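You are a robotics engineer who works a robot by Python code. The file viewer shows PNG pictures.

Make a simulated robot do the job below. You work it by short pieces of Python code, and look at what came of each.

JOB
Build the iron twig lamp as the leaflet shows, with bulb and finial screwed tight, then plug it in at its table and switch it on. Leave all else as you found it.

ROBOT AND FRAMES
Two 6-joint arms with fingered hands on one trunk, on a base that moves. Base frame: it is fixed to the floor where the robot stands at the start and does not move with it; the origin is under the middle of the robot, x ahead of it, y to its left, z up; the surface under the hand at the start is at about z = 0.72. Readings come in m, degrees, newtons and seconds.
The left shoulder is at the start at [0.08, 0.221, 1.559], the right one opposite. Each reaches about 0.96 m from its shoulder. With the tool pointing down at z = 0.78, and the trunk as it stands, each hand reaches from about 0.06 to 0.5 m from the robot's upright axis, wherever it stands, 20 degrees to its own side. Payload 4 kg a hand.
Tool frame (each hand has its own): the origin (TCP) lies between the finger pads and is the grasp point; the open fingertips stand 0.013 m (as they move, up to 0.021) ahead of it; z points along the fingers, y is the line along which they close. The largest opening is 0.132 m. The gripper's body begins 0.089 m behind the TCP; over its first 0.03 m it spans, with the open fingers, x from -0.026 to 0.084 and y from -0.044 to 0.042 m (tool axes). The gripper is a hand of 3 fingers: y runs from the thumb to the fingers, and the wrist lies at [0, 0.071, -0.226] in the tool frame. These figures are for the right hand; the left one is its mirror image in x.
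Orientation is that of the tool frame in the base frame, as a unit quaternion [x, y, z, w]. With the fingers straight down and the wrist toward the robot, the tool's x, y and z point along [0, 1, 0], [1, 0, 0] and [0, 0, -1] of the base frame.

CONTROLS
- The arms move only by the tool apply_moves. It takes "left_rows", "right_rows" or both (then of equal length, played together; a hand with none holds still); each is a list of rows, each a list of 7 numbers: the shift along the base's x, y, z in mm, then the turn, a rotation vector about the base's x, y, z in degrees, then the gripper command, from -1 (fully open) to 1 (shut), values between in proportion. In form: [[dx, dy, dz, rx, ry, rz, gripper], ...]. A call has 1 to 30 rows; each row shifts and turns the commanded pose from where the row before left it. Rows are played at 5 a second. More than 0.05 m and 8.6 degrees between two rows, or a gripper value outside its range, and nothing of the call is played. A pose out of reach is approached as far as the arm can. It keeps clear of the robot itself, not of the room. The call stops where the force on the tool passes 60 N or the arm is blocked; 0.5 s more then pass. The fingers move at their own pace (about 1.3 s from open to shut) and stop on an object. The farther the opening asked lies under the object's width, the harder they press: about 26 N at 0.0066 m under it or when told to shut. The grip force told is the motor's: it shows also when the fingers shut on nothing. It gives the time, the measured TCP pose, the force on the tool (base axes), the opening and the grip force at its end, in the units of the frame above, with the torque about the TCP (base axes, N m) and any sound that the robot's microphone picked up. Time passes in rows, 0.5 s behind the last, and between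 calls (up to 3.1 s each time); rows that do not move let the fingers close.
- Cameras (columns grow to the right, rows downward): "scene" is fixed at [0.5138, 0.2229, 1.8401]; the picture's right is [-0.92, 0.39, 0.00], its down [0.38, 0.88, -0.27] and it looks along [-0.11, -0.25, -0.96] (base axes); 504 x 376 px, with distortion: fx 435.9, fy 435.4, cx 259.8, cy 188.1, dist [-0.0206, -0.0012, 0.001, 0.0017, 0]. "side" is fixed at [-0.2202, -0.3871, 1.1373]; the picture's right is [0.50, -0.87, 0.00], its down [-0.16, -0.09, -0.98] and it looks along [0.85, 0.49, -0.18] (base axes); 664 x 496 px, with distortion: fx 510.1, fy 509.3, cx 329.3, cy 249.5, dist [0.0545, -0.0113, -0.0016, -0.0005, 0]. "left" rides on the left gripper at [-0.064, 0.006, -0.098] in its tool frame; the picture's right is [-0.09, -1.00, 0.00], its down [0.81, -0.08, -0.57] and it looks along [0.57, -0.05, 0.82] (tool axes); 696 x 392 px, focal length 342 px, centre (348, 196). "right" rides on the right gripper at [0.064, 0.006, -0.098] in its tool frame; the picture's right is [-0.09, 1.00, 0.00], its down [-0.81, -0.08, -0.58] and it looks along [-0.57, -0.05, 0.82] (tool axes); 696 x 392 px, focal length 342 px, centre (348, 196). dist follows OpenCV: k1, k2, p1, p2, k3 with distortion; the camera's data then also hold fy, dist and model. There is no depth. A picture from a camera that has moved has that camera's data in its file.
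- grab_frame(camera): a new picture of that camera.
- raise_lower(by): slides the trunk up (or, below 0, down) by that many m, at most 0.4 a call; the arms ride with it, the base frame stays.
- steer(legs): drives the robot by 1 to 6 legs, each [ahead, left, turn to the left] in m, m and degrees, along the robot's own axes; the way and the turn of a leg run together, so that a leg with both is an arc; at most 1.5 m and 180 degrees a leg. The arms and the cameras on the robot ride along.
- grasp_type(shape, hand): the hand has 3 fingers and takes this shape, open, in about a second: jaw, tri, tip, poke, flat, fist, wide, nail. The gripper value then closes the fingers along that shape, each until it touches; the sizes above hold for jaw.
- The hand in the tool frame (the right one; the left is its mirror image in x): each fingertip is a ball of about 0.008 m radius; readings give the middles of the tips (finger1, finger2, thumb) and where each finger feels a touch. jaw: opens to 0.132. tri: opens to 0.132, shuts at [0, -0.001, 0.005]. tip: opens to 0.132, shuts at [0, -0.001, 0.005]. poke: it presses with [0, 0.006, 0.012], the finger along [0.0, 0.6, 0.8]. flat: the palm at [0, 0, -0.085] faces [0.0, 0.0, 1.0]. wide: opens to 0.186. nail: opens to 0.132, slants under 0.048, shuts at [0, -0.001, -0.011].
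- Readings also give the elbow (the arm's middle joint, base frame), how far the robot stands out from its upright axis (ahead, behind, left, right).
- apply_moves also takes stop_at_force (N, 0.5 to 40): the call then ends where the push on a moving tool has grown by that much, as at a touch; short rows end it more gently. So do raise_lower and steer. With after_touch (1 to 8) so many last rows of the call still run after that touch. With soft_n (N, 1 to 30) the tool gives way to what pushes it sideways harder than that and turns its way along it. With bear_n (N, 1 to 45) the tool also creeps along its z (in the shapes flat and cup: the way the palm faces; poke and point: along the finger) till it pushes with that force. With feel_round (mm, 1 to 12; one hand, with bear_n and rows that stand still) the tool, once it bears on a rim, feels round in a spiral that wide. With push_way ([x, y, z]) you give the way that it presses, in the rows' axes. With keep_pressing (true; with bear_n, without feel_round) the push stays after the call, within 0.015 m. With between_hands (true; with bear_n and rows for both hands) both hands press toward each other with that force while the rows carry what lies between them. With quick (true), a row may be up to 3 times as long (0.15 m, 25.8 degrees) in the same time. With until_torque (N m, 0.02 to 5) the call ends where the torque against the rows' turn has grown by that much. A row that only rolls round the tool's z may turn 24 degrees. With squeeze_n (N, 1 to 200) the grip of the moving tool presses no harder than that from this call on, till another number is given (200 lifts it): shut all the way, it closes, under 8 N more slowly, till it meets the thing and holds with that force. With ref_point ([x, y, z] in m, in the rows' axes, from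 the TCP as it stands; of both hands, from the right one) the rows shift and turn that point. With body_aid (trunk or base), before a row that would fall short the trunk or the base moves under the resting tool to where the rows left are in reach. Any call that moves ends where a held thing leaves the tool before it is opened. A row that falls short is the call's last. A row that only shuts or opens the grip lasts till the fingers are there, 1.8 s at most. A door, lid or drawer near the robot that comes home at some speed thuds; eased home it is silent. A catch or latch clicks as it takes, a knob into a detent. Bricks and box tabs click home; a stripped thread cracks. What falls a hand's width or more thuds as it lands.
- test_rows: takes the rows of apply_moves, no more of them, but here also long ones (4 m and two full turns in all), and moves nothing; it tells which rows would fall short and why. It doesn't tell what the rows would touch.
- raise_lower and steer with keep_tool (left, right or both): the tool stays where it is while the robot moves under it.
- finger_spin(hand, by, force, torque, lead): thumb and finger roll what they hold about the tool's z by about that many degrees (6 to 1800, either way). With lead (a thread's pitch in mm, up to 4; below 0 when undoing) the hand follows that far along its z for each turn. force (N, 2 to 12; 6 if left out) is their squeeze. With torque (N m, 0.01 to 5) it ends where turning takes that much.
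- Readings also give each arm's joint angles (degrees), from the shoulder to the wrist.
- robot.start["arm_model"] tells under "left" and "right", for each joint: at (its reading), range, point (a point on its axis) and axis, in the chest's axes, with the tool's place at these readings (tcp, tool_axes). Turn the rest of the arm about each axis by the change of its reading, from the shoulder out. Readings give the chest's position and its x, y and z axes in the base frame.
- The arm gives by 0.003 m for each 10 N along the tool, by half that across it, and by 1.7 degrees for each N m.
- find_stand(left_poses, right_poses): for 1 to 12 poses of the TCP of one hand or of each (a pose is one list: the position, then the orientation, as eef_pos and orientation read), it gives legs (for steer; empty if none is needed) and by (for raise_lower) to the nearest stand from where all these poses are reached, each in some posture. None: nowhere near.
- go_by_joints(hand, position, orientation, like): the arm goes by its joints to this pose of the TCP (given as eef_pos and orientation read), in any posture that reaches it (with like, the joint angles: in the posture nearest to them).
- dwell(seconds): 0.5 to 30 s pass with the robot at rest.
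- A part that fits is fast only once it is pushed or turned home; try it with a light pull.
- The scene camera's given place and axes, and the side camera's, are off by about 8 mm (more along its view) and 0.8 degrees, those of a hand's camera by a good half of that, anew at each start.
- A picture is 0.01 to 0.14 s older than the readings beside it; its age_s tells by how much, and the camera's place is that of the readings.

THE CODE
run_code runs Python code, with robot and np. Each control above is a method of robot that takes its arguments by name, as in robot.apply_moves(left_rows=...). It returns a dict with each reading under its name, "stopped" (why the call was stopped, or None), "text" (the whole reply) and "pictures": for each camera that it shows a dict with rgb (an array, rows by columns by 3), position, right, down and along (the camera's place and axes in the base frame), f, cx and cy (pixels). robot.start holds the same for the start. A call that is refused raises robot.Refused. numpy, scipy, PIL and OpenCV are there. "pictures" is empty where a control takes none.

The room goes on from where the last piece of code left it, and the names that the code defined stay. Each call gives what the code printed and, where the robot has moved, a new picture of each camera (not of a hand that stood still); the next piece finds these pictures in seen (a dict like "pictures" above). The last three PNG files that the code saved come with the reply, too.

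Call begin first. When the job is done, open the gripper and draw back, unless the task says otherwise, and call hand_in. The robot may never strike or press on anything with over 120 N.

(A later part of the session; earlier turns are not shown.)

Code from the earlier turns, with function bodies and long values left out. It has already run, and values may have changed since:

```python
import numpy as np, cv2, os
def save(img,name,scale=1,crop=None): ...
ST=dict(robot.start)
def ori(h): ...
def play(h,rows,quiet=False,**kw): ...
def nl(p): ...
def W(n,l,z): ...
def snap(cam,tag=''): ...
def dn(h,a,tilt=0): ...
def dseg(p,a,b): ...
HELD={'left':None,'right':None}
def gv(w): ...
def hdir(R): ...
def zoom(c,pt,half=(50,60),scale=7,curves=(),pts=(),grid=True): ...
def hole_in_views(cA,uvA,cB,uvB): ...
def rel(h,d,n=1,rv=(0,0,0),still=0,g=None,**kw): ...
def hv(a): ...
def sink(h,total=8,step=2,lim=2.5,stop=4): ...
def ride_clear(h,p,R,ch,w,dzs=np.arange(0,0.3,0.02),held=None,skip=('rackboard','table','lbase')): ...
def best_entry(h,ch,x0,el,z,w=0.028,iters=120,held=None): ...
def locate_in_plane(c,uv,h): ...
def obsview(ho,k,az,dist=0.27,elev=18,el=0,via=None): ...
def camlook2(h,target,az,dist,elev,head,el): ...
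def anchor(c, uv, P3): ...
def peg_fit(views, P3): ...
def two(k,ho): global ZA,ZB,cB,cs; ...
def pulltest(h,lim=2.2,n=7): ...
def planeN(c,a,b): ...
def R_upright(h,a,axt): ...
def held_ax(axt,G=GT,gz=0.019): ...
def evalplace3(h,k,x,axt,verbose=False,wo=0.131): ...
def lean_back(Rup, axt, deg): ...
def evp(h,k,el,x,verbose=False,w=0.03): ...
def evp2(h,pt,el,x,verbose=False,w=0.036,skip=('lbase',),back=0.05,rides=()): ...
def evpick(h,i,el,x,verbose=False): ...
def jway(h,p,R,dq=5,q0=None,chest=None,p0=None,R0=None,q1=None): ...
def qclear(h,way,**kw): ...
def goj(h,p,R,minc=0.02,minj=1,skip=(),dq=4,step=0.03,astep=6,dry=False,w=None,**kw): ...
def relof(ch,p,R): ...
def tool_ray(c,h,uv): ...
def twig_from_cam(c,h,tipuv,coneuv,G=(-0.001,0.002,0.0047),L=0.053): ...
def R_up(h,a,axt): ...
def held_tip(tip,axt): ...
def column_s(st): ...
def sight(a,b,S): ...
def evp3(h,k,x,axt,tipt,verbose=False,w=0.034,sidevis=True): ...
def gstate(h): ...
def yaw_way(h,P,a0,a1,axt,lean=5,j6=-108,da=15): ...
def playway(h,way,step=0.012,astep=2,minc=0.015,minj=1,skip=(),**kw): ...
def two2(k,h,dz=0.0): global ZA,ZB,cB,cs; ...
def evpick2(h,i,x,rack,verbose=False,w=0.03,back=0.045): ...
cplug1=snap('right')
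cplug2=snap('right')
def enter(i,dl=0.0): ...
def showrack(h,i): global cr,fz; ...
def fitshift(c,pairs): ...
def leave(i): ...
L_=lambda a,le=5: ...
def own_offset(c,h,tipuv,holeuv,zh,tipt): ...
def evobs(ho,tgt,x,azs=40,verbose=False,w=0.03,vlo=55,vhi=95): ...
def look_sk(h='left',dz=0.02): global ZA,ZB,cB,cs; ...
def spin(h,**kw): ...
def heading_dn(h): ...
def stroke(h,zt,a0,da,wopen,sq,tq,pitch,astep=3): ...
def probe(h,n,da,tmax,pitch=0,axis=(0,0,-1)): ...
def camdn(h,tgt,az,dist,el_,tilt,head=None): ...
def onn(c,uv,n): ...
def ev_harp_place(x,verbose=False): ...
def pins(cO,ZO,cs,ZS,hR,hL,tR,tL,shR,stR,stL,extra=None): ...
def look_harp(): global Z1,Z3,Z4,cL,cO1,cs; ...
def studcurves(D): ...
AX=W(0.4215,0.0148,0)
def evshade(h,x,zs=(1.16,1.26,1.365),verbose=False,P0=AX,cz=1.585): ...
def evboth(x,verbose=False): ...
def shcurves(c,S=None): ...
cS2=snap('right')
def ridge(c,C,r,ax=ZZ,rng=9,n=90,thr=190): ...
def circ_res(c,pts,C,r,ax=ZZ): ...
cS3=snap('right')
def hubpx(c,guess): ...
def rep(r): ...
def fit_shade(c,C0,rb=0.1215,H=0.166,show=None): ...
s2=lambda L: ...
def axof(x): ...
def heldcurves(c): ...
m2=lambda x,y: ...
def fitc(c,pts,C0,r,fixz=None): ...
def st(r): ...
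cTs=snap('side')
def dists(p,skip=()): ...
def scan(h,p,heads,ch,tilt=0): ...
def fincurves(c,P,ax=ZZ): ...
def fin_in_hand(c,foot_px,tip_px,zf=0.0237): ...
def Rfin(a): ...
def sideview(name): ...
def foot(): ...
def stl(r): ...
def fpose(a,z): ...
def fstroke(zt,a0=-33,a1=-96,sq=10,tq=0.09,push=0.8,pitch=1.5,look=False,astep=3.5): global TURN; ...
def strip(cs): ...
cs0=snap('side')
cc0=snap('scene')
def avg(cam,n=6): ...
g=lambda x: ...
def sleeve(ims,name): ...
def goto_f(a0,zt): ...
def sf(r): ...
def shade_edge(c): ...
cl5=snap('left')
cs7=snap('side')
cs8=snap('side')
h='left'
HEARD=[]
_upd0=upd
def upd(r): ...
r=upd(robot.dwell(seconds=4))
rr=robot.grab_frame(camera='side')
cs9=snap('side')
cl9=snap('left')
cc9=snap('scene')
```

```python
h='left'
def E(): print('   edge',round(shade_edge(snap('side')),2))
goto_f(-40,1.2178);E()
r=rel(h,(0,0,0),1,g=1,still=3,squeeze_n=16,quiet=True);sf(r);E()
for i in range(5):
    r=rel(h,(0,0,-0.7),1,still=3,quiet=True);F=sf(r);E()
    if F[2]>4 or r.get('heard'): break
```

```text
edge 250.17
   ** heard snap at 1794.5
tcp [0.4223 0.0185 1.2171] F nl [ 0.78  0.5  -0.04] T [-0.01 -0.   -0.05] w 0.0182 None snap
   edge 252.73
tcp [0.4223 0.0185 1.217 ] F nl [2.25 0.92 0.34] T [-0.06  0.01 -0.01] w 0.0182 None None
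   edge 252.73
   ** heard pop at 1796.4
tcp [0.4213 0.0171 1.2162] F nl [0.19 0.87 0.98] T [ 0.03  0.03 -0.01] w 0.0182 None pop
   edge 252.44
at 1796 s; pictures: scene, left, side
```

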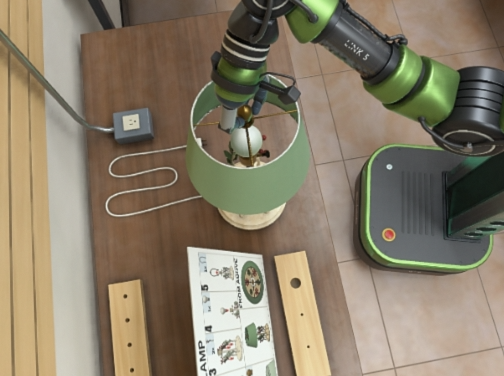

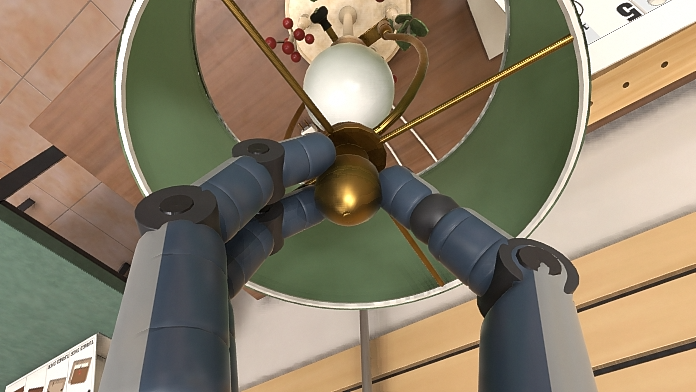

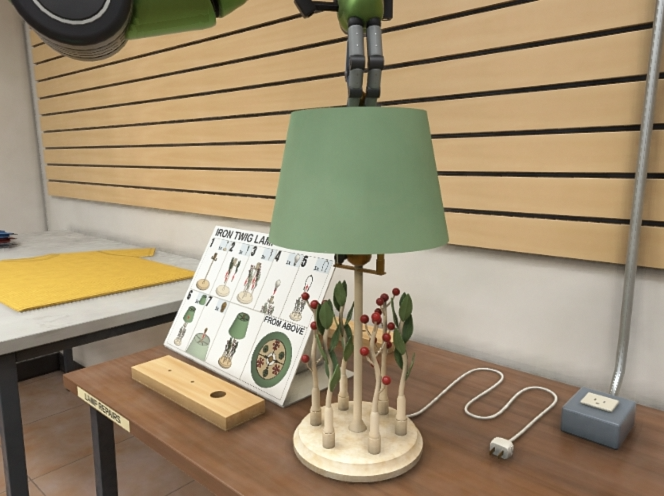

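```python
h='left'
r=rel(h,(0,0,0),1,g=1,still=2,squeeze_n=26,quiet=True);sf(r)
r=rel(h,(0,0,-1.0),1,still=3,quiet=True);sf(r);E()
for i in range(8):
    r=play(h,[[0,0,0,0,0,-2.5,1]]+[[0,0,0,0,0,0,1]]*3,ref_point=[float(v) for v in 0.0015*ori(h)[:,1]],quiet=True)
    print('%.1f'%heading_dn(h),end=' ');F=sf(r);print('     ',r['left_fingertips'],end='');E()
    if r['left_torque'][2]>0.24 or np.hypot(*F[:2])>4: break
```

```text
tcp [0.4213 0.0171 1.216 ] F nl [0.02 0.64 0.78] T [-0.03  0.04 -0.03] w 0.0182 None None
tcp [0.4216 0.0169 1.2159] F nl [-0.11  0.82  1.79] T [-0.03  0.   -0.04] w 0.0182 None None
   edge 249.86
-42.4 tcp [0.421  0.017  1.2157] F nl [0.44 0.59 2.51] T [-0.02 -0.    0.05] w 0.0182 None None
      [[-0.0117, 0.0154, 0.0035], [0.0122, 0.0166, 0.0044], [-0.0002, -0.0152, 0.0032]]   edge 246.74
-44.9 tcp [0.4209 0.0168 1.2157] F nl [0.41 0.84 3.  ] T [-0.04  0.02 -0.02] w 0.0182 None None
      [[-0.0117, 0.0154, 0.0035], [0.0122, 0.0166, 0.0044], [-0.0002, -0.0152, 0.0032]]   edge 244.66
-47.4 tcp [0.4213 0.0169 1.2157] F nl [0.28 0.79 2.25] T [-0.01  0.01  0.04] w 0.0183 None None
      [[-0.0117, 0.0154, 0.0035], [0.0122, 0.0166, 0.0044], [-0.0002, -0.0152, 0.0032]]   edge 244.34
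-49.8 tcp [0.4229 0.0165 1.216 ] F nl [0.11 0.05 2.48] T [-0.01  0.02  0.03] w 0.0183 None None
      [[-0.0117, 0.0154, 0.0035], [0.0122, 0.0166, 0.0044], [-0.0002, -0.0152, 0.0032]]   edge 244.26
-52.3 tcp [0.4232 0.0163 1.2161] F nl [0.24 0.63 2.44] T [ 0.01  0.01 -0.01] w 0.0183 None None
      [[-0.0117, 0.0154, 0.0035], [0.0122, 0.0166, 0.0044], [-0.0002, -0.0152, 0.0032]]   edge 243.82
-55.0 tcp [0.4217 0.018  1.2156] F nl [ 0.39 -0.46  2.37] T [-0.02  0.01 -0.02] w 0.0183 None None
      [[-0.0117, 0.0154, 0.0035], [0.0122, 0.0166, 0.0044], [-0.0002, -0.0152, 0.0032]]   edge 243.61
-57.3 tcp [0.4217 0.0178 1.2156] F nl [0.17 0.14 2.85] T [-0.    0.01  0.02] w 0.0183 None None
      [[-0.0117, 0.0154, 0.0035], [0.0122, 0.0166, 0.0044], [-0.0002, -0.0152, 0.0032]]   edge 243.5
-60.2 tcp [0.4228 0.0174 1.2171] F nl [-0.02  0.14  2.31] T [-0.05  0.01 -0.01] w 0.0179 None None
      [[-0.0117, 0.0154, 0.0035], [0.0122, 0.0166, 0.0044], [-0.0003, -0.0161, 0.0029]]   edge 243.2
at 1806 s; pictures: scene, left, side
```

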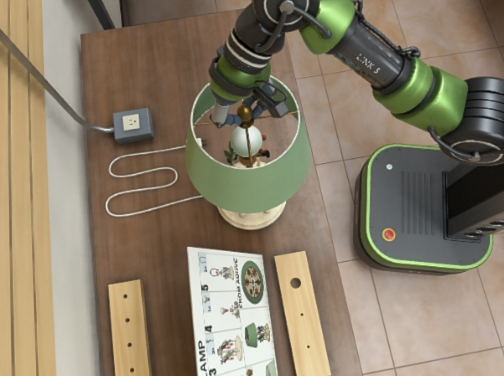

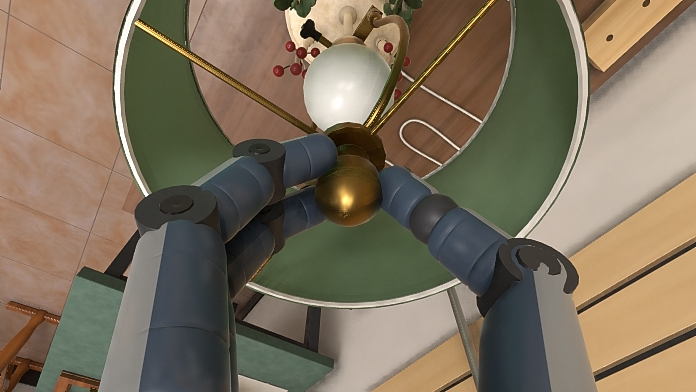

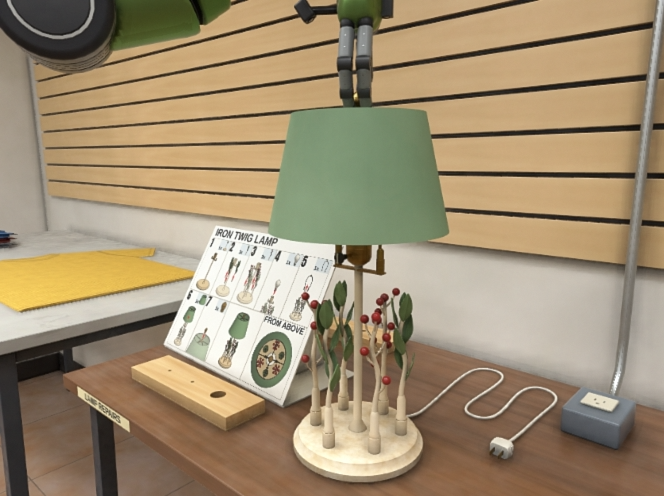

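```python
h='left'
def spokes():
    c=snap('scene');a=c['rgb'].astype(float);o=[]
    for x0,y0,y1 in ((200,116,132),(290,104,120)):
        v=(a[y0:y1,x0-2:x0+3,0]-a[y0:y1,x0-2:x0+3,2]).mean(1);v=v-np.median(v);k=np.argmax(v);w=np.clip(v[max(k-1,0):k+2],0,None);o.append(y0+w@np.arange(max(k-1,0),max(k-1,0)+len(w))/w.sum())
    return np.round(o,1)
r=rel(h,(0,0,0.5),1,still=3,quiet=True);sf(r);E()
for i in range(11):
    r=play(h,[[0,0,0,0,0,-3,1]]+[[0,0,0,0,0,0,1]]*3,ref_point=[float(v) for v in 0.0015*ori(h)[:,1]],quiet=True)
    print('%.1f'%heading_dn(h),end=' ');F=sf(r);print('     ',r['left_fingertips'],spokes(),end='');E()
    if r['left_torque'][2]>0.24 or np.hypot(*F[:2])>4: break
```

```text
tcp [0.4233 0.0173 1.2172] F nl [ 0.52 -0.39  1.23] T [ 0.04 -0.02  0.02] w 0.0183 None None
   edge 243.22
-62.8 tcp [0.4226 0.0171 1.2174] F nl [ 0.08  0.05 -0.09] T [ 0.02 -0.01  0.08] w 0.0183 None None
      [[-0.012, 0.0151, 0.0039], [0.0122, 0.0166, 0.0044], [-0.0003, -0.0161, 0.0029]] [123.4 112.8]   edge 252.28
-65.6 tcp [0.4229 0.017  1.2173] F nl [0.66 0.47 2.12] T [ 0.   -0.05  0.16] w 0.0182 None None
      [[-0.012, 0.0151, 0.0039], [0.0122, 0.0166, 0.0044], [-0.0003, -0.0161, 0.0029]] [123.4 112.9]   edge 251.43
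-68.7 tcp [0.423  0.0162 1.2162] F nl [0.58 0.27 0.07] T [-0.01 -0.04  0.19] w 0.0182 None None
      [[-0.012, 0.0151, 0.0039], [0.0122, 0.0166, 0.0044], [0.0, -0.0158, 0.0044]] [123.2 113. ]   edge 252.32
-71.6 tcp [0.4227 0.0162 1.2161] F nl [0.64 0.82 1.38] T [ 0.01 -0.02  0.21] w 0.0182 None None
      [[-0.012, 0.0151, 0.0039], [0.0122, 0.0166, 0.0044], [0.0, -0.0158, 0.0044]] [122.9 113.1]   edge 251.29
-74.4 tcp [0.421  0.0161 1.2167] F nl [0.37 0.62 2.08] T [ 0.05 -0.05  0.17] w 0.0182 None None
      [[-0.012, 0.0151, 0.0039], [0.0122, 0.0166, 0.0044], [0.0, -0.0158, 0.0044]] [122.3 113.8]   edge 249.11
-77.8 tcp [0.4212 0.016  1.2167] F nl [0.32 0.3  2.32] T [-0.01 -0.06  0.11] w 0.0182 None None
      [[-0.012, 0.0151, 0.0039], [0.0122, 0.0166, 0.0044], [0.0, -0.0158, 0.0044]] [122.2 113.9]   edge 246.78
-80.6 tcp [0.4223 0.0166 1.2165] F nl [0.23 0.47 2.41] T [-0.   -0.03  0.07] w 0.0182 None None
      [[-0.012, 0.0151, 0.0039], [0.0122, 0.0166, 0.0044], [0.0, -0.0158, 0.0044]] [122.2 114. ]   edge 244.7
-84.1 tcp [0.4236 0.0162 1.2159] F nl [ 0.28 -0.32  2.45] T [ 0.01 -0.08  0.02] w 0.0182 None None
      [[-0.012, 0.0151, 0.0039], [0.0122, 0.0166, 0.0044], [0.0, -0.0158, 0.0044]] [122.2 114. ]   edge 242.71
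-87.0 tcp [0.4224 0.015  1.2152] F nl [ 0.71 -0.35  2.6 ] T [ 0.01 -0.07  0.04] w 0.0182 None None
      [[-0.012, 0.0151, 0.0039], [0.0122, 0.0166, 0.0044], [0.0, -0.0158, 0.0044]] [122.1 114. ]   edge 241.39
-90.0 tcp [0.4222 0.0149 1.2151] F nl [ 0.53 -0.63  2.38] T [-0.05 -0.02  0.02] w 0.0179 None None
      [[-0.012, 0.0151, 0.0039], [0.0122, 0.0166, 0.0044], [-0.0008, -0.016, 0.0034]] [122.1 114. ]   edge 240.72
-92.8 tcp [0.4224 0.0152 1.2151] F nl [ 0.38 -1.28  2.61] T [-0.02 -0.03  0.06] w 0.0179 None None
      [[-0.012, 0.0151, 0.0039], [0.0122, 0.0166, 0.0044], [-0.0008, -0.016, 0.0034]] [122.2 114. ]   edge 240.02
at 1816 s; pictures: scene, left, side
```

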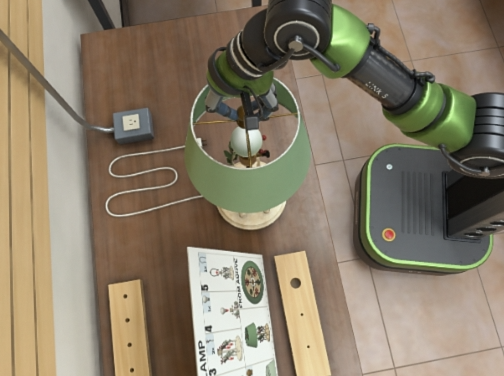

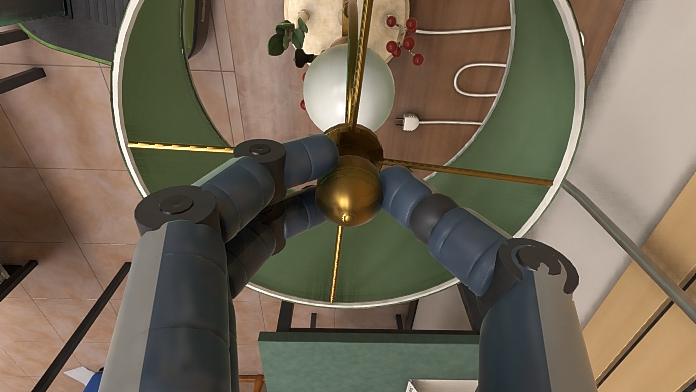

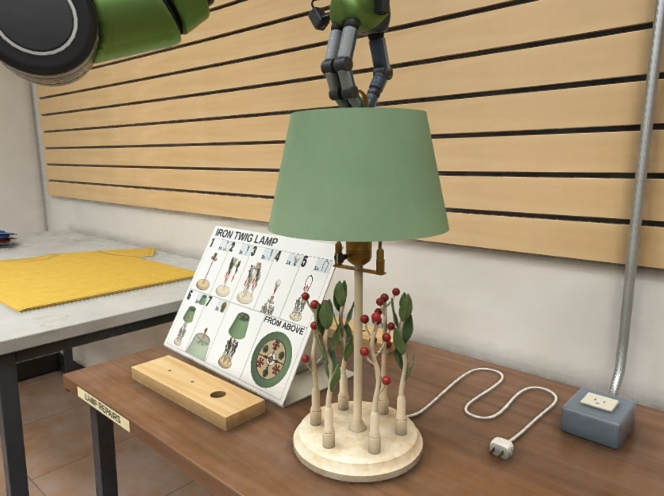

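```python
h='left'
csA1=snap('side');clA1=snap('left')
for i in range(8):
    r=rel(h,(0,0,0.5),1,still=3,quiet=True);F=sf(r);c=snap('side');e=shade_edge(c);print('   edge %.2f'%e,spokes())
    if e>252 or F[2]<0: break
csA2=c;clA2=snap('left')
save(np.hstack([x['rgb'][80:290,330:460] for x in (cTs,csA1,csA2)]),'a.png',5)
save(np.hstack([g(x['rgb'][0:240,280:450]) for x in (clA1,clA2)]),'b.png',5)
```

```text
tcp [0.4227 0.0149 1.2153] F nl [ 0.06 -0.65  0.39] T [ 0.01 -0.07  0.01] w 0.0179 None None
   edge 247.59 [122.3 114. ]
tcp [0.4228 0.0149 1.2154] F nl [ 0.21 -0.52  0.23] T [-0.01 -0.01  0.01] w 0.0179 None None
   edge 251.72 [122.8 113.9]
tcp [0.4228 0.0149 1.2154] F nl [ 0.01 -0.08  0.17] T [-0.04  0.    0.02] w 0.0179 None None
   edge 251.85 [122.8 113.9]
tcp [0.4221 0.0156 1.2186] F nl [ 0.29 -0.06 -0.04] T [ 0.   -0.05  0.01] w 0.0179 None None
   edge 251.64 [122.5 114. ]
at 1821 s; pictures: scene, side, a.png, b.png
```

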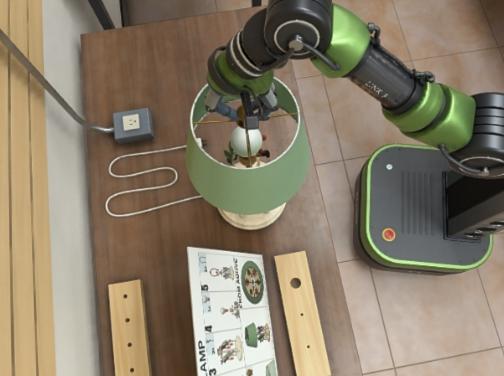

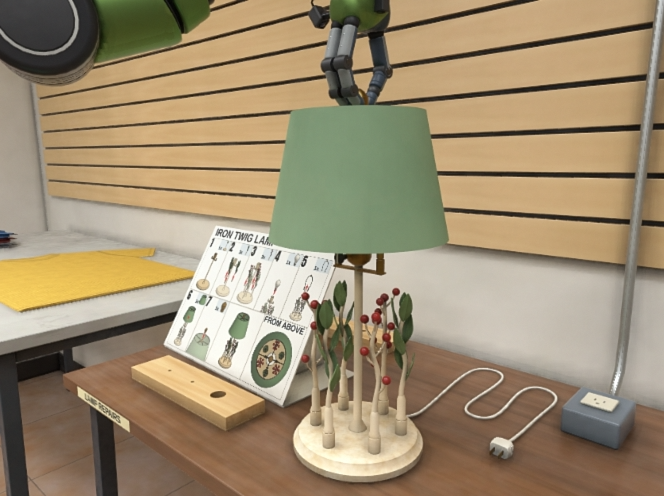

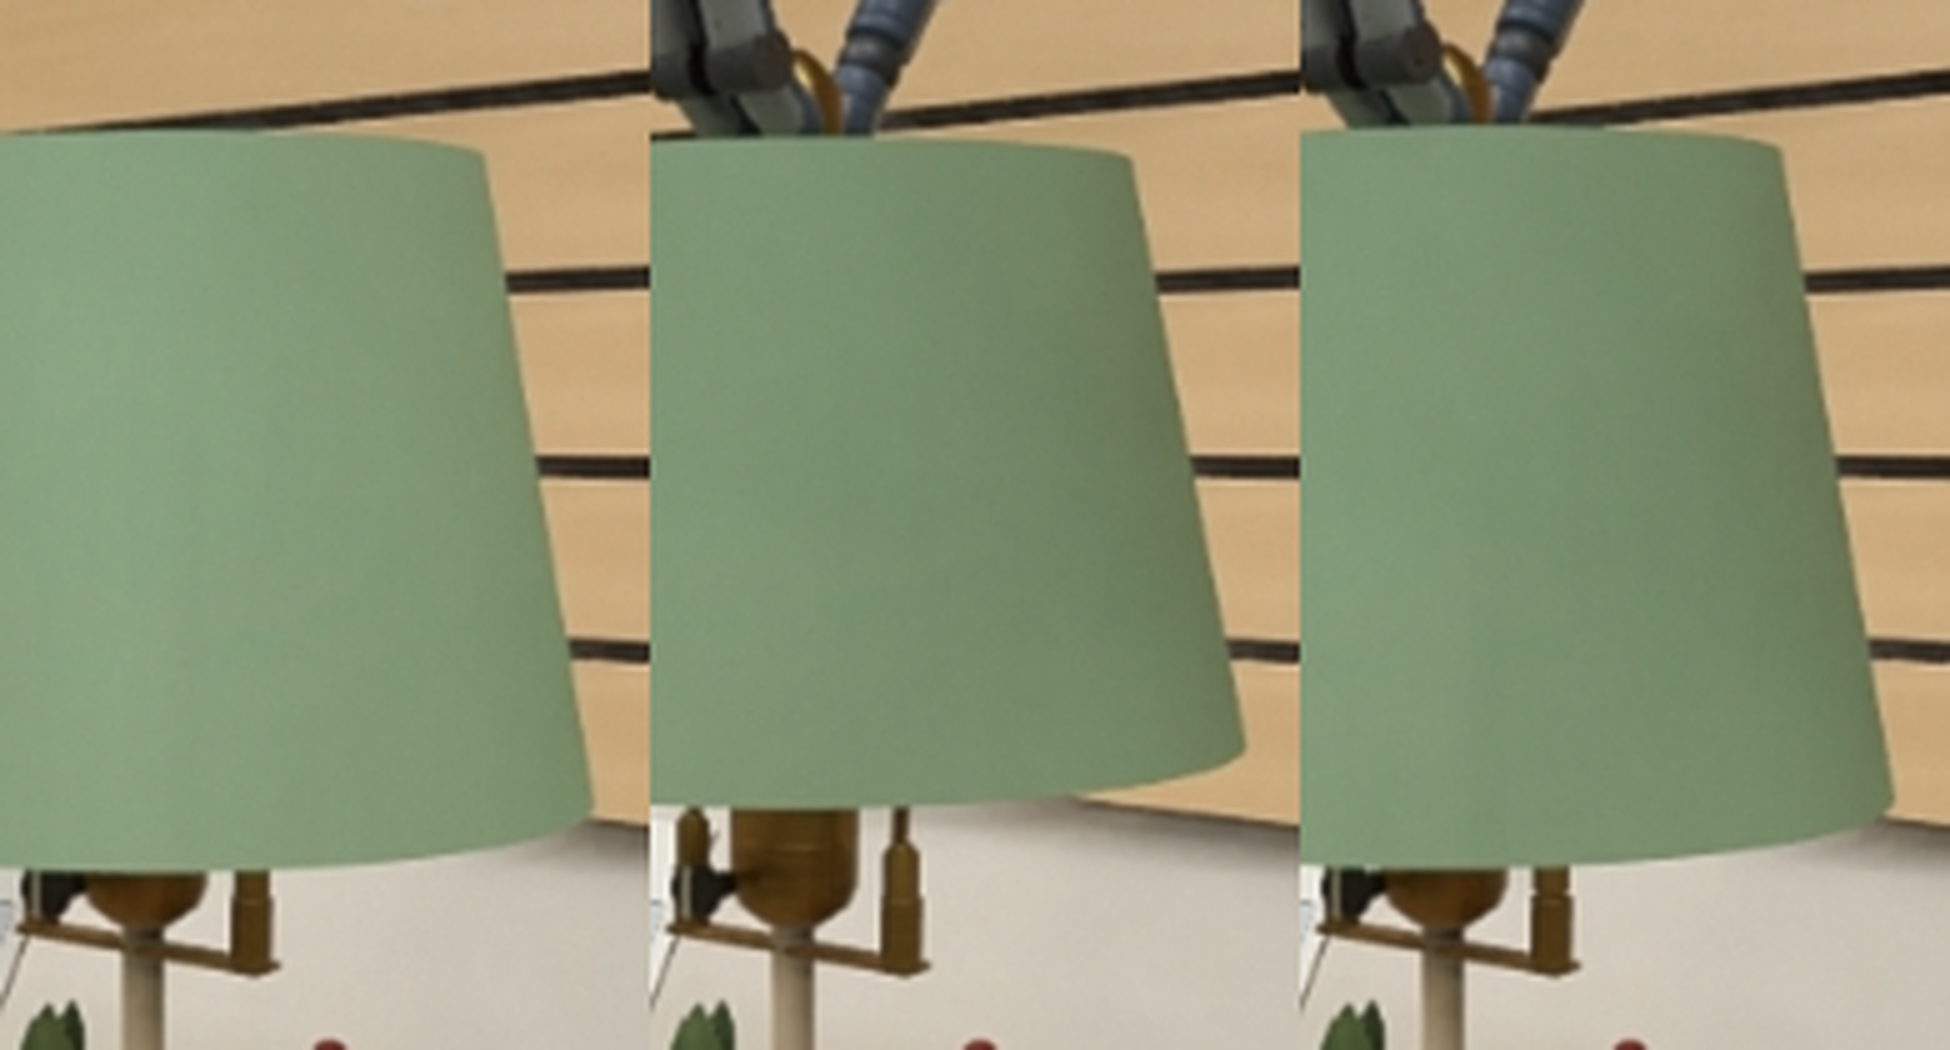

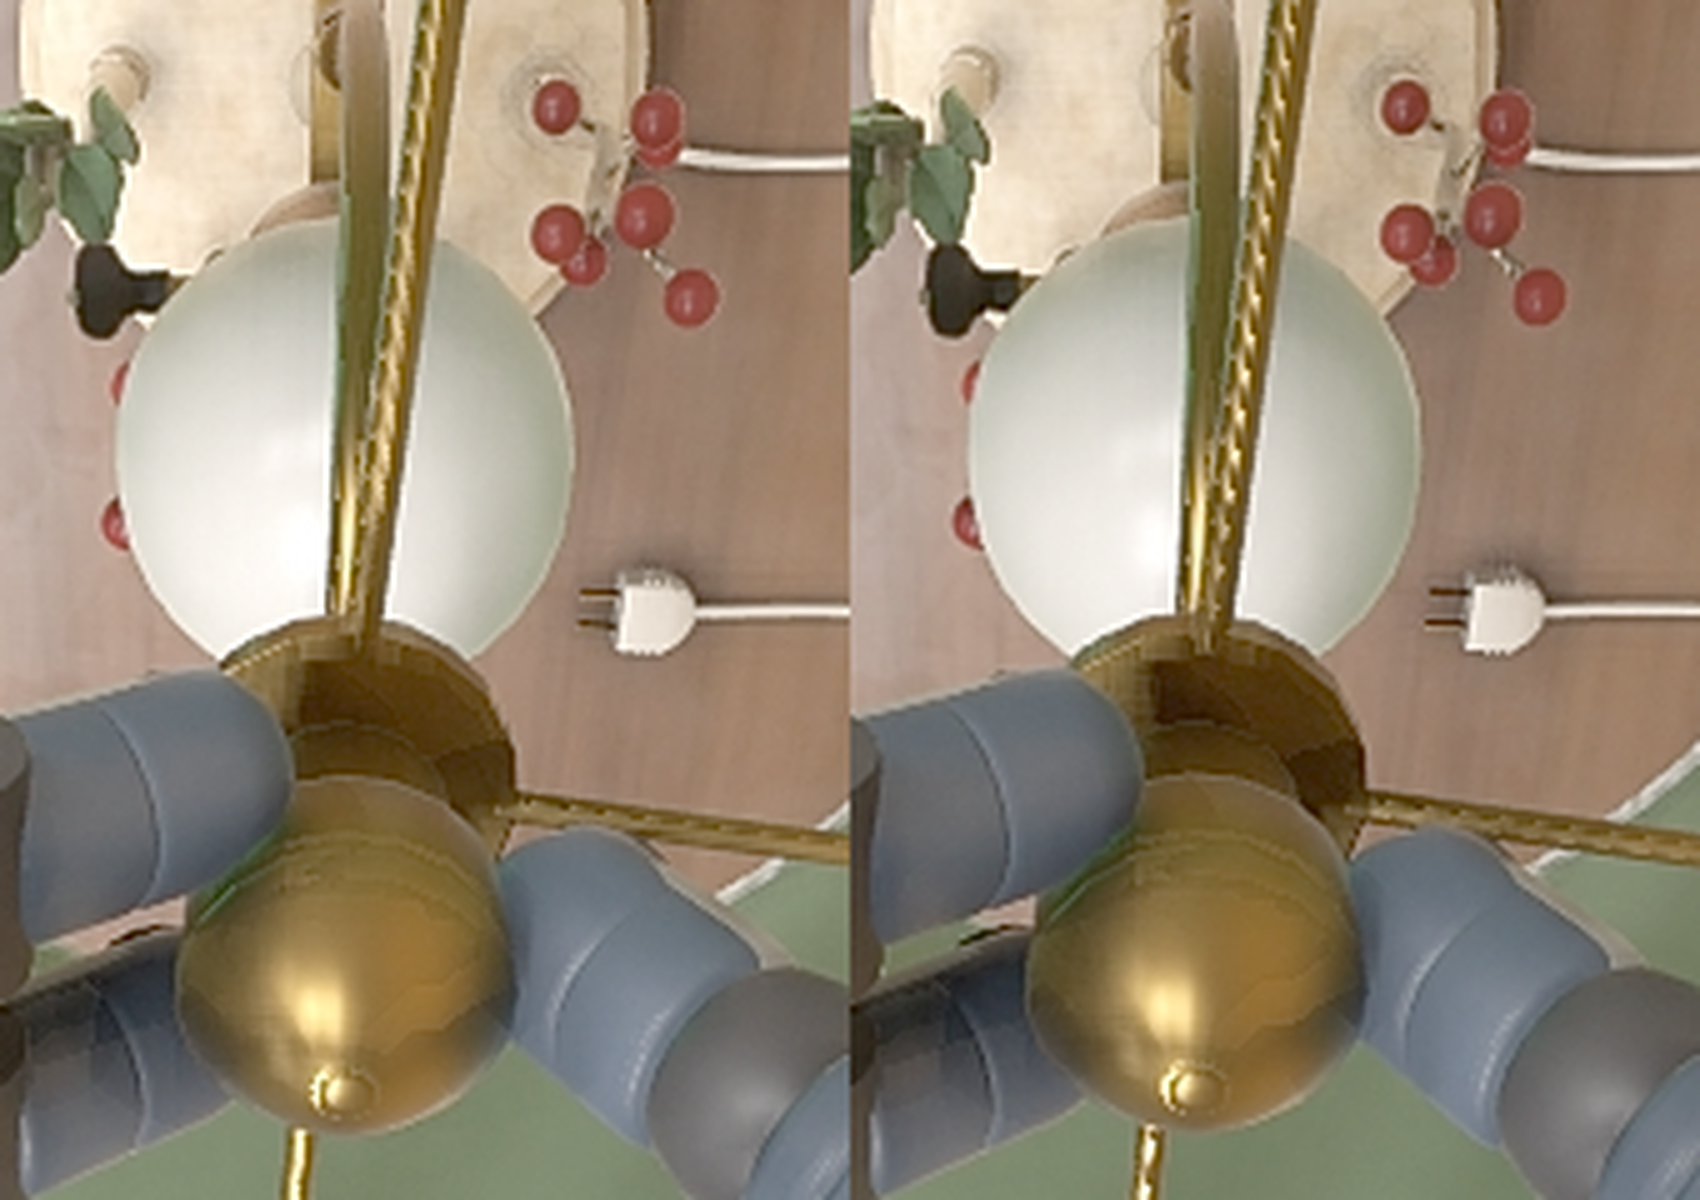

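```python
h='left'
r=rel(h,(0,0,-0.8),1,still=2,quiet=True);sf(r);E()
r=rel(h,(0,0,0),1,g=gv(0.032),still=3,quiet=True);sf(r);E();print(spokes())
goto_f(-35,1.2178)
r=rel(h,(0,0,0),1,g=1,still=3,squeeze_n=14,quiet=True);F=sf(r);E();print(spokes())
for i in range(14):
    Fb=np.array(r['left_mean force']);d=np.clip(Fb*0.25,-0.5,0.5)*(np.abs(Fb)>0.5)
    r=play(h,[[*d,0,0,-3,1]]+[[0,0,0,0,0,0,1]]*3,ref_point=[float(v) for v in 0.0015*ori(h)[:,1]],quiet=True)
    print('%.1f'%heading_dn(h),end=' ');F=sf(r);print('     ',r['left_fingertips'],spokes(),end='');E()
    if r['left_torque'][2]>0.24 or np.hypot(*F[:2])>4: break
```

```text
tcp [0.4226 0.0146 1.217 ] F nl [0.36 0.36 0.13] T [-0.03 -0.06  0.01] w 0.0179 None None
   edge 252.44
tcp [0.4227 0.0152 1.2169] F nl [ 0.02  0.19 -0.38] T [-0.01 -0.    0.  ] w 0.0322 None None
   edge 252.94
[122.8 113.9]
   ** heard snap at 1828.5
tcp [0.422  0.0165 1.217 ] F nl [0.03 0.18 0.17] T [-0.03 -0.02 -0.02] w 0.0171 None snap
   edge 252.71
[122.8 113.9]
-38.1 tcp [0.4221 0.0165 1.2169] F nl [-0.25  0.81  0.04] T [-0.03  0.01  0.05] w 0.017 None None
      [[-0.0124, 0.0159, 0.005], [0.0117, 0.0151, 0.0055], [-0.0003, -0.0169, 0.0036]] [122.8 113.3]   edge 252.68
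-40.7 tcp [0.4219 0.0165 1.2169] F nl [ 0.49  1.23 -0.15] T [ 0.02 -0.01  0.16] w 0.017 None None
      [[-0.0124, 0.0159, 0.005], [0.0117, 0.0151, 0.0055], [-0.0003, -0.0169, 0.0036]] [122.7 113.3]   edge 252.72
-44.1 tcp [0.4224 0.0176 1.2171] F nl [ 0.11 -1.02  0.19] T [-0.03  0.01  0.15] w 0.017 None None
      [[-0.0124, 0.0159, 0.005], [0.0117, 0.0151, 0.0055], [-0.0002, -0.0172, 0.0031]] [122.5 113.9]   edge 252.68
-47.0 tcp [0.4225 0.0171 1.2171] F nl [ 2.32 -0.73  0.12] T [-0.04  0.04  0.18] w 0.0171 None None
      [[-0.0124, 0.0159, 0.005], [0.0123, 0.0137, 0.0049], [0.0003, -0.0167, 0.0042]] [122.7 113.9]   edge 252.69
   ** heard pop at 1833.0
-49.8 tcp [0.4228 0.0176 1.217 ] F nl [ 0.12 -0.6  -0.02] T [0.01 0.02 0.16] w 0.0172 None pop
      [[-0.0121, 0.0167, 0.0058], [0.0123, 0.0137, 0.0049], [0.0001, -0.0173, 0.0036]] [123.1 114.1]   edge 252.39
-53.2 tcp [0.4236 0.0146 1.2165] F nl [-0.28 -0.15 -0.17] T [0.02 0.01 0.1 ] w 0.0171 None None
      [[-0.012, 0.0172, 0.0047], [0.0118, 0.0136, 0.004], [0.0001, -0.0173, 0.0036]] [122.9 114.1]   edge 252.51
-55.9 tcp [0.4235 0.0146 1.2166] F nl [-0.02 -0.23  0.06] T [ 0.04 -0.01  0.19] w 0.0173 None None
      [[-0.012, 0.0172, 0.0047], [0.0118, 0.0136, 0.004], [0.0001, -0.0173, 0.0036]] [123.1 114.1]   edge 252.36
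-59.0 tcp [0.4234 0.0146 1.2167] F nl [-0.16 -0.27  0.15] T [-0.    0.02  0.11] w 0.017 None None
      [[-0.012, 0.0172, 0.0047], [0.0118, 0.0136, 0.004], [0.0001, -0.0173, 0.0036]] [123.7 114.9]   edge 252.08
-62.0 tcp [0.4232 0.0146 1.2167] F nl [-0.01 -0.25 -0.17] T [-0.01  0.02  0.16] w 0.0166 None None
      [[-0.012, 0.0172, 0.0047], [0.0121, 0.013, 0.0043], [0.0001, -0.0173, 0.0036]] [123.5 115. ]   edge 251.59
-65.0 tcp [0.4231 0.0143 1.2169] F nl [-0.08 -0.94 -0.27] T [-0.01  0.02  0.1 ] w 0.0161 None None
      [[-0.0119, 0.018, 0.005], [0.0124, 0.0108, 0.0039], [0.0001, -0.0173, 0.0036]] [123.8 115.1]   edge 251.44
-67.9 tcp [0.4237 0.0141 1.2169] F nl [-0.02 -1.02  0.09] T [-0.02  0.01  0.15] w 0.0161 None None
      [[-0.0119, 0.018, 0.005], [0.0124, 0.0108, 0.0039], [0.0001, -0.0173, 0.0036]] [124.  115.1]   edge 251.11
-70.9 tcp [0.4234 0.014  1.2169] F nl [-0.1  -0.68  0.37] T [ 0.   -0.01  0.15] w 0.017 None None
      [[-0.0119, 0.018, 0.005], [0.0124, 0.0108, 0.0039], [-0.0001, -0.0155, 0.0035]] [124.2 115.1]   edge 250.86
-74.1 tcp [0.4244 0.0142 1.2168] F nl [ 0.05 -0.88 -0.04] T [-0.01  0.02  0.15] w 0.0162 None None
      [[-0.0119, 0.018, 0.005], [0.0124, 0.0108, 0.0039], [-0.0001, -0.0155, 0.0035]] [124.2 115.1]   edge 250.61
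-76.8 tcp [0.424  0.0146 1.217 ] F nl [-0.2  -0.73 -0.01] T [-0.04  0.03  0.15] w 0.0159 None None
      [[-0.0119, 0.018, 0.005], [0.0121, 0.01, 0.0053], [-0.0001, -0.0155, 0.0035]] [124.8 116. ]   edge 250.1
at 1842 s; pictures: scene, left, side
```

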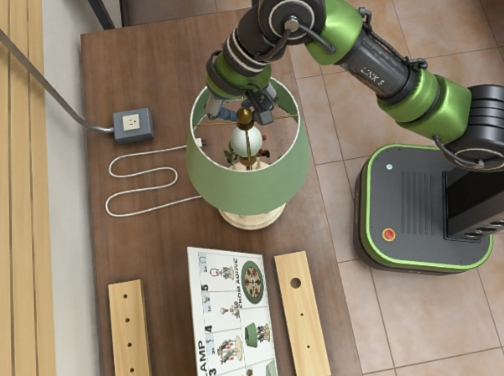

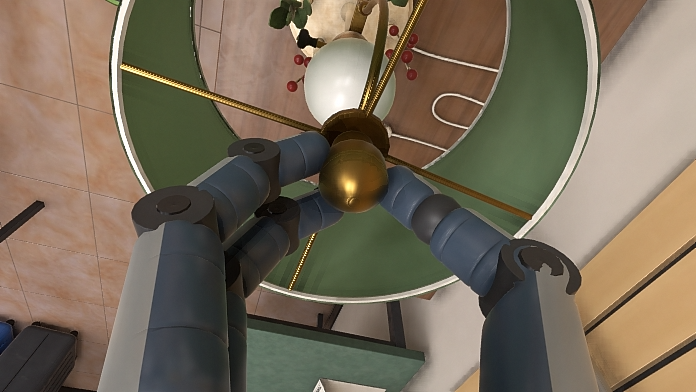

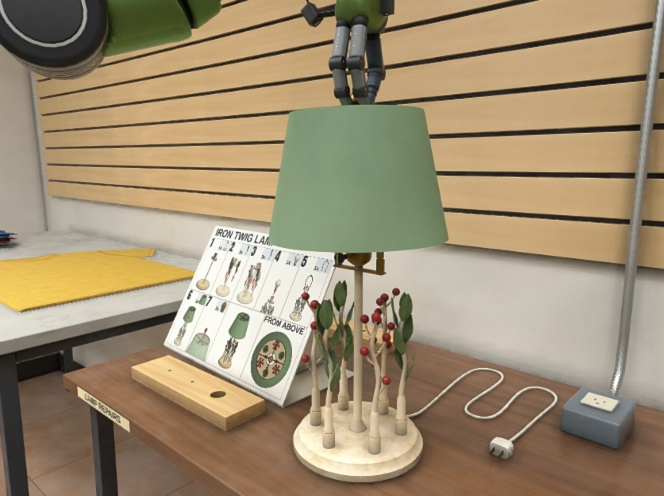

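```python
h='left'
r=rel(h,(0,0,0),1,g=gv(0.034),still=4,quiet=True);sf(r);E();print(spokes())
goto_f(-50,1.2178);E()
cl=snap('left')
r=rel(h,(0,0,0),1,g=1,still=3,squeeze_n=10,quiet=True);F=sf(r);E();print(spokes())
print(HEARD[-3:])
cs=snap('side');sleeve([cs0['rgb'],cs['rgb']],'a.png')
```

```text
tcp [0.4242 0.0146 1.2171] F nl [-0.07 -0.44 -0.16] T [0.01 0.01 0.03] w 0.0364 None None
   edge 252.88
[123.  113.9]
   edge 252.89
   ** heard snap at 1847.7
tcp [0.4223 0.0163 1.2171] F nl [0.23 0.15 0.25] T [ 0.   -0.02  0.  ] w 0.0165 None snap
   edge 252.69
[122.8 113.2]
[(1828.5, 'snap'), (1833.0, 'pop'), (1847.7, 'snap')]
at 1848 s; pictures: scene, left, side, a.png
```

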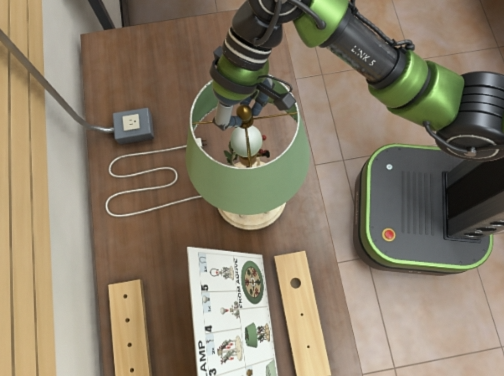

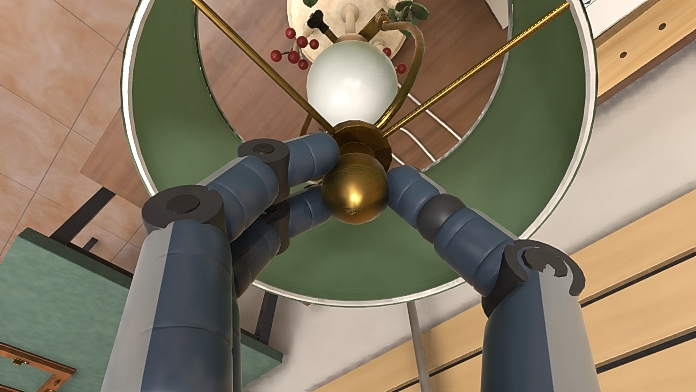

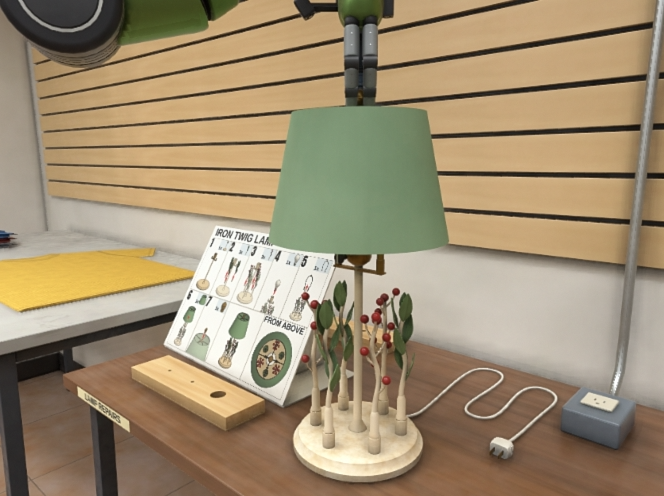

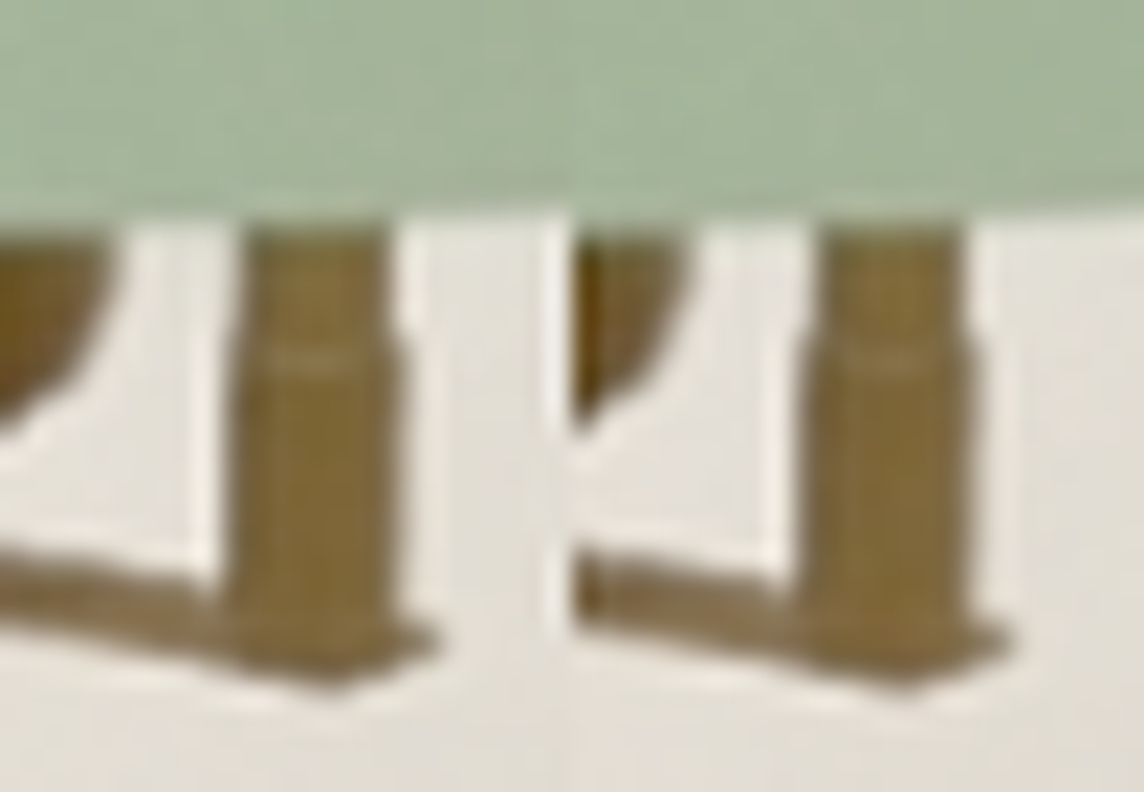

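```python
h='left'
n0=len(HEARD)
for i in range(2):
    r=play(h,[[0,0,0,0,0,-2.7,1]]+[[0,0,0,0,0,0,1]]*3,ref_point=[float(v) for v in 0.0015*ori(h)[:,1]],quiet=True)
    print('%.1f'%heading_dn(h),end=' ');F=sf(r);E()
r=rel(h,(0,0,0),1,g=gv(0.045),still=3,quiet=True);sf(r);E()
print(HEARD[n0:])
if len(HEARD)==n0:
    r=rel(h,(0,0,50),6,still=2,quiet=True);sf(r);E()
    HELD['left']=None
cs=snap('side');cFinDone=cs
save(np.hstack([x['rgb'][70:310,255:460] for x in (cTs,cs)]),'a.png',4.5)
```

```text
-52.9 tcp [0.4225 0.0163 1.2171] F nl [-0.41  1.2   0.28] T [-0.03 -0.02  0.04] w 0.0164 None None
   edge 252.7
-55.6 tcp [0.4225 0.0164 1.217 ] F nl [0.25 1.05 0.23] T [0.01 0.02 0.08] w 0.0162 None None
   edge 252.7
tcp [0.4223 0.0165 1.2175] F nl [-0.26  0.24 -0.06] T [ 0.   -0.01  0.  ] w 0.0437 None None
   edge 252.68
[]
tcp [0.4224 0.0163 1.2682] F nl [ 0.26 -0.18  0.1 ] T [-0.03 -0.02  0.  ] w 0.0437 None None
   edge 252.69
at 1853 s; pictures: scene, left, side, a.png
```

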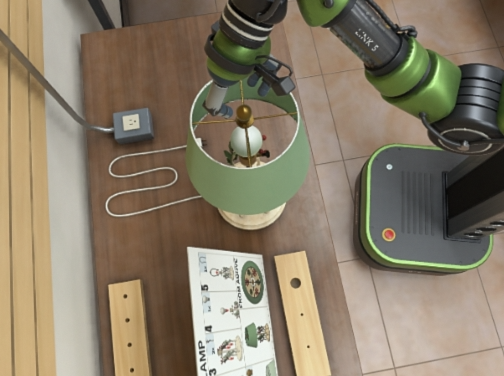

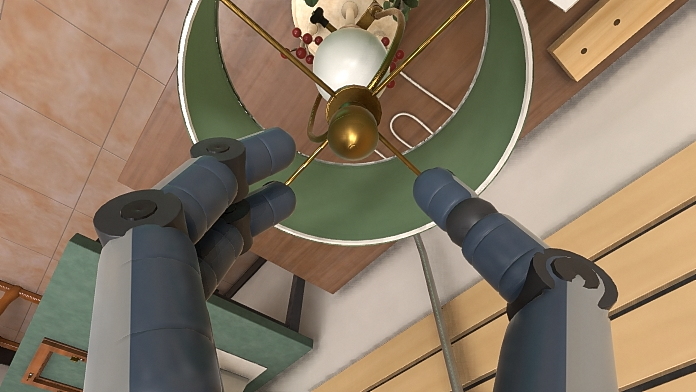

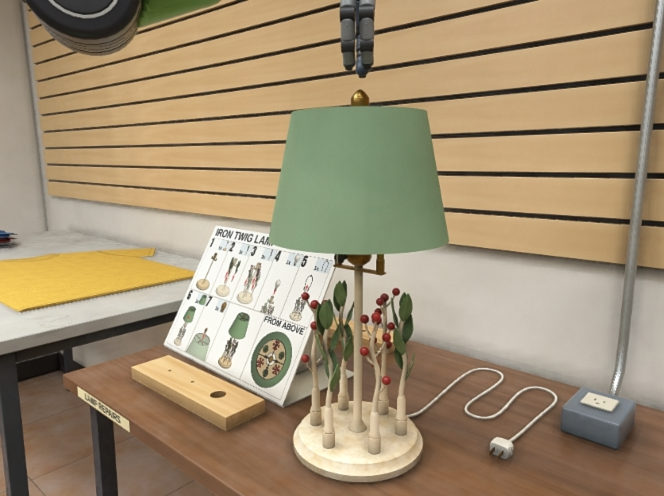

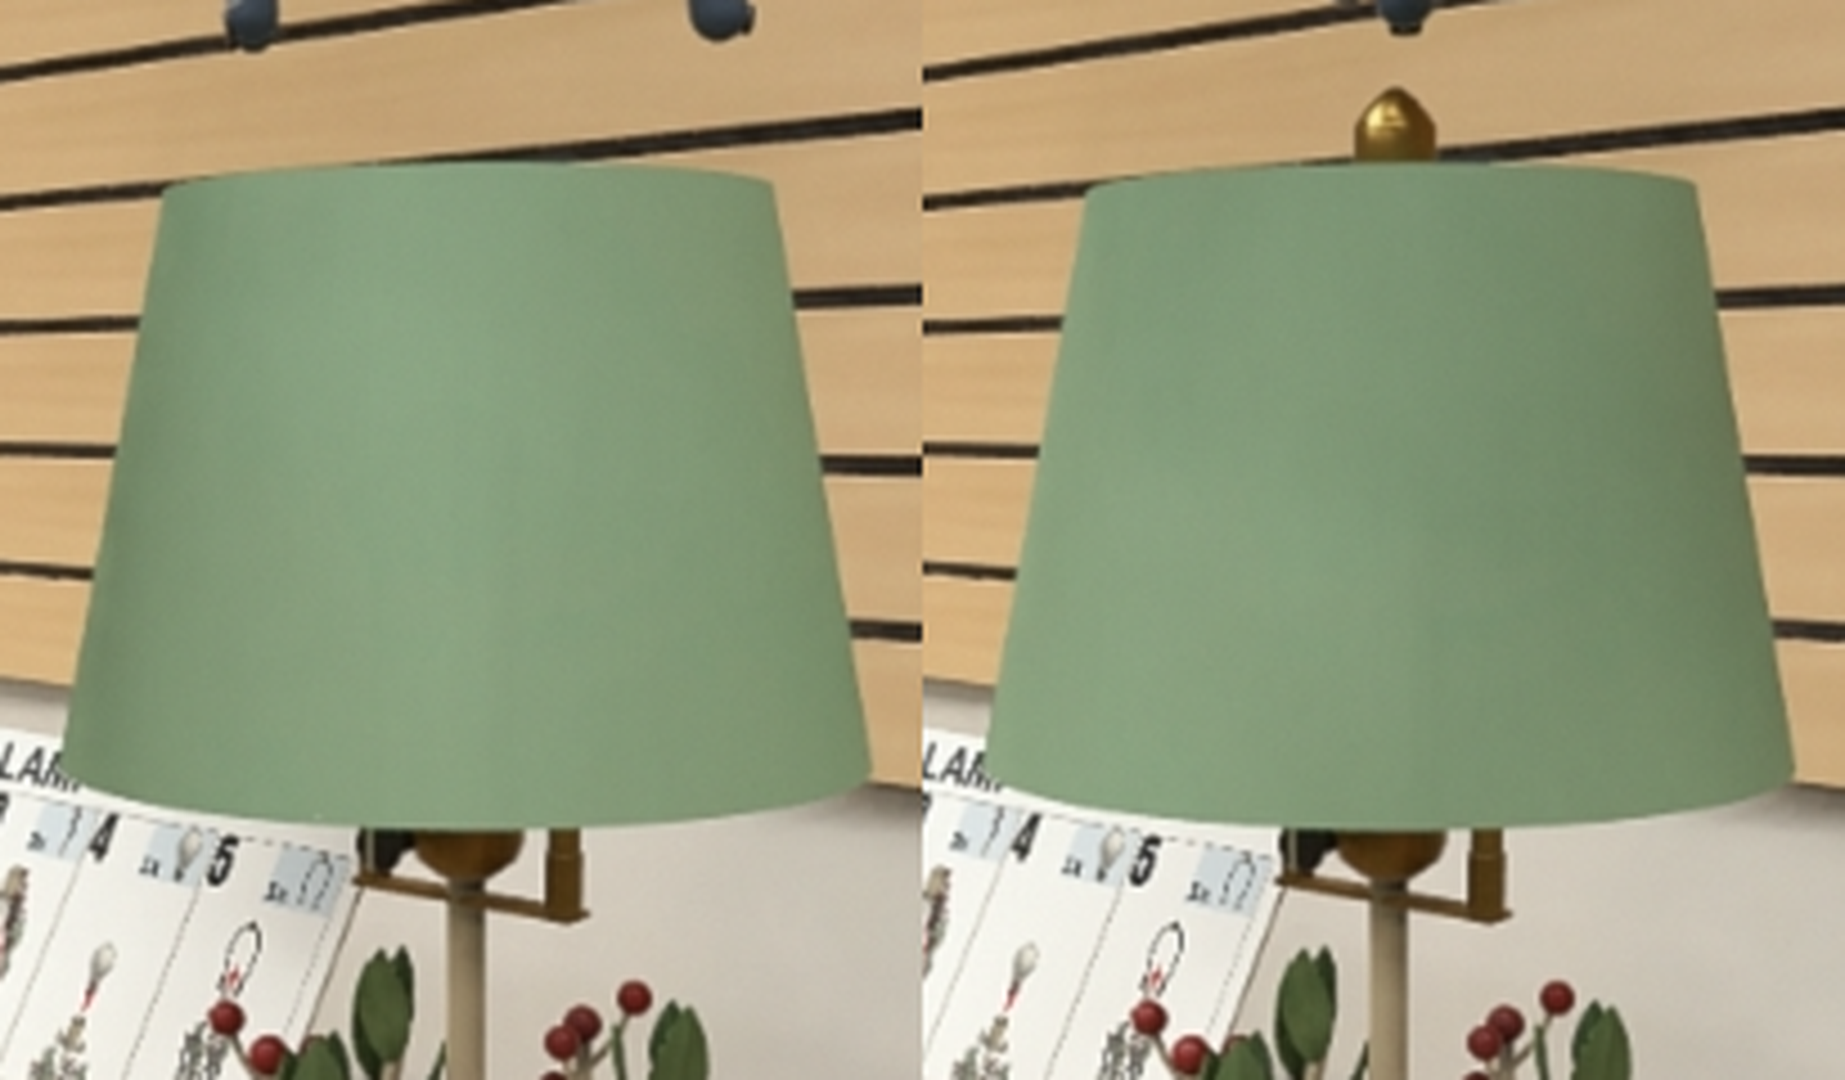

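```python
h='left'
_dd4=dists
def dists(p,skip=()):
    D=_dd4(p,skip)
    if 'finial' not in skip: D['finial']=dseg(p,AX+[0,0,1.195],AX+[0,0,1.22])-0.013
    return D
r=playway(h,[(W(0.41,0.05,1.28),dn(h,-58,0)),(W(0.30,0.30,1.25),dn(h,-50,0))],step=0.025)
PLUG=W(0.54,-0.14,0.73);OUT=W(0.72,-0.19,0.765)
ims=[zoom(c,PLUG,(45,45),10)[0] for c in (cplug1,cplug2)];save(np.hstack(ims),'a.png')
ims=[zoom(c,OUT,(45,45),10)[0] for c in (cS2,cS3)];save(np.hstack(ims),'b.png')
for c in (cplug1,cplug2): print(c['cam'],nl(c['position']),nl(c['along']))
```

```text
-> [0.41 0.05 1.28] q [  -9.   34.    0.  100.  -34. -106. -141.] jm 9 jump 2 | body 0.123 ('finial', 0) | fing 0.032 ('finial', 0) 
  -> [0.3  0.3  1.25] q [  20.   13.    0.  129.  -23. -107. -158.] jm 6 jump 2 | body 0.135 ('finial', 0) | fing 0.046 ('finial', 0)
  clear 0.036 jm 6
left pos [0.3594 0.226  1.2485] F [0.0, 1.1, -0.5] T [0.0, -0.01, 0.0] w 0.0441 gf 0.1 q [19.9, 12.6, 0.0, 130.4, -22.9, -106.9, -158.7] stopped: None
crop origin 388 23 scale 10
crop origin 299 57 scale 10
crop origin 284 233 scale 10
crop origin 284 255 scale 10
right [ 0.6679 -0.0865  0.9244] [-0.7896  0.0591 -0.6108]
right [ 0.6889 -0.1478  0.9223] [-0.7921  0.058  -0.6077]
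at 1857 s; pictures: scene, left, side, a.png, b.png
```

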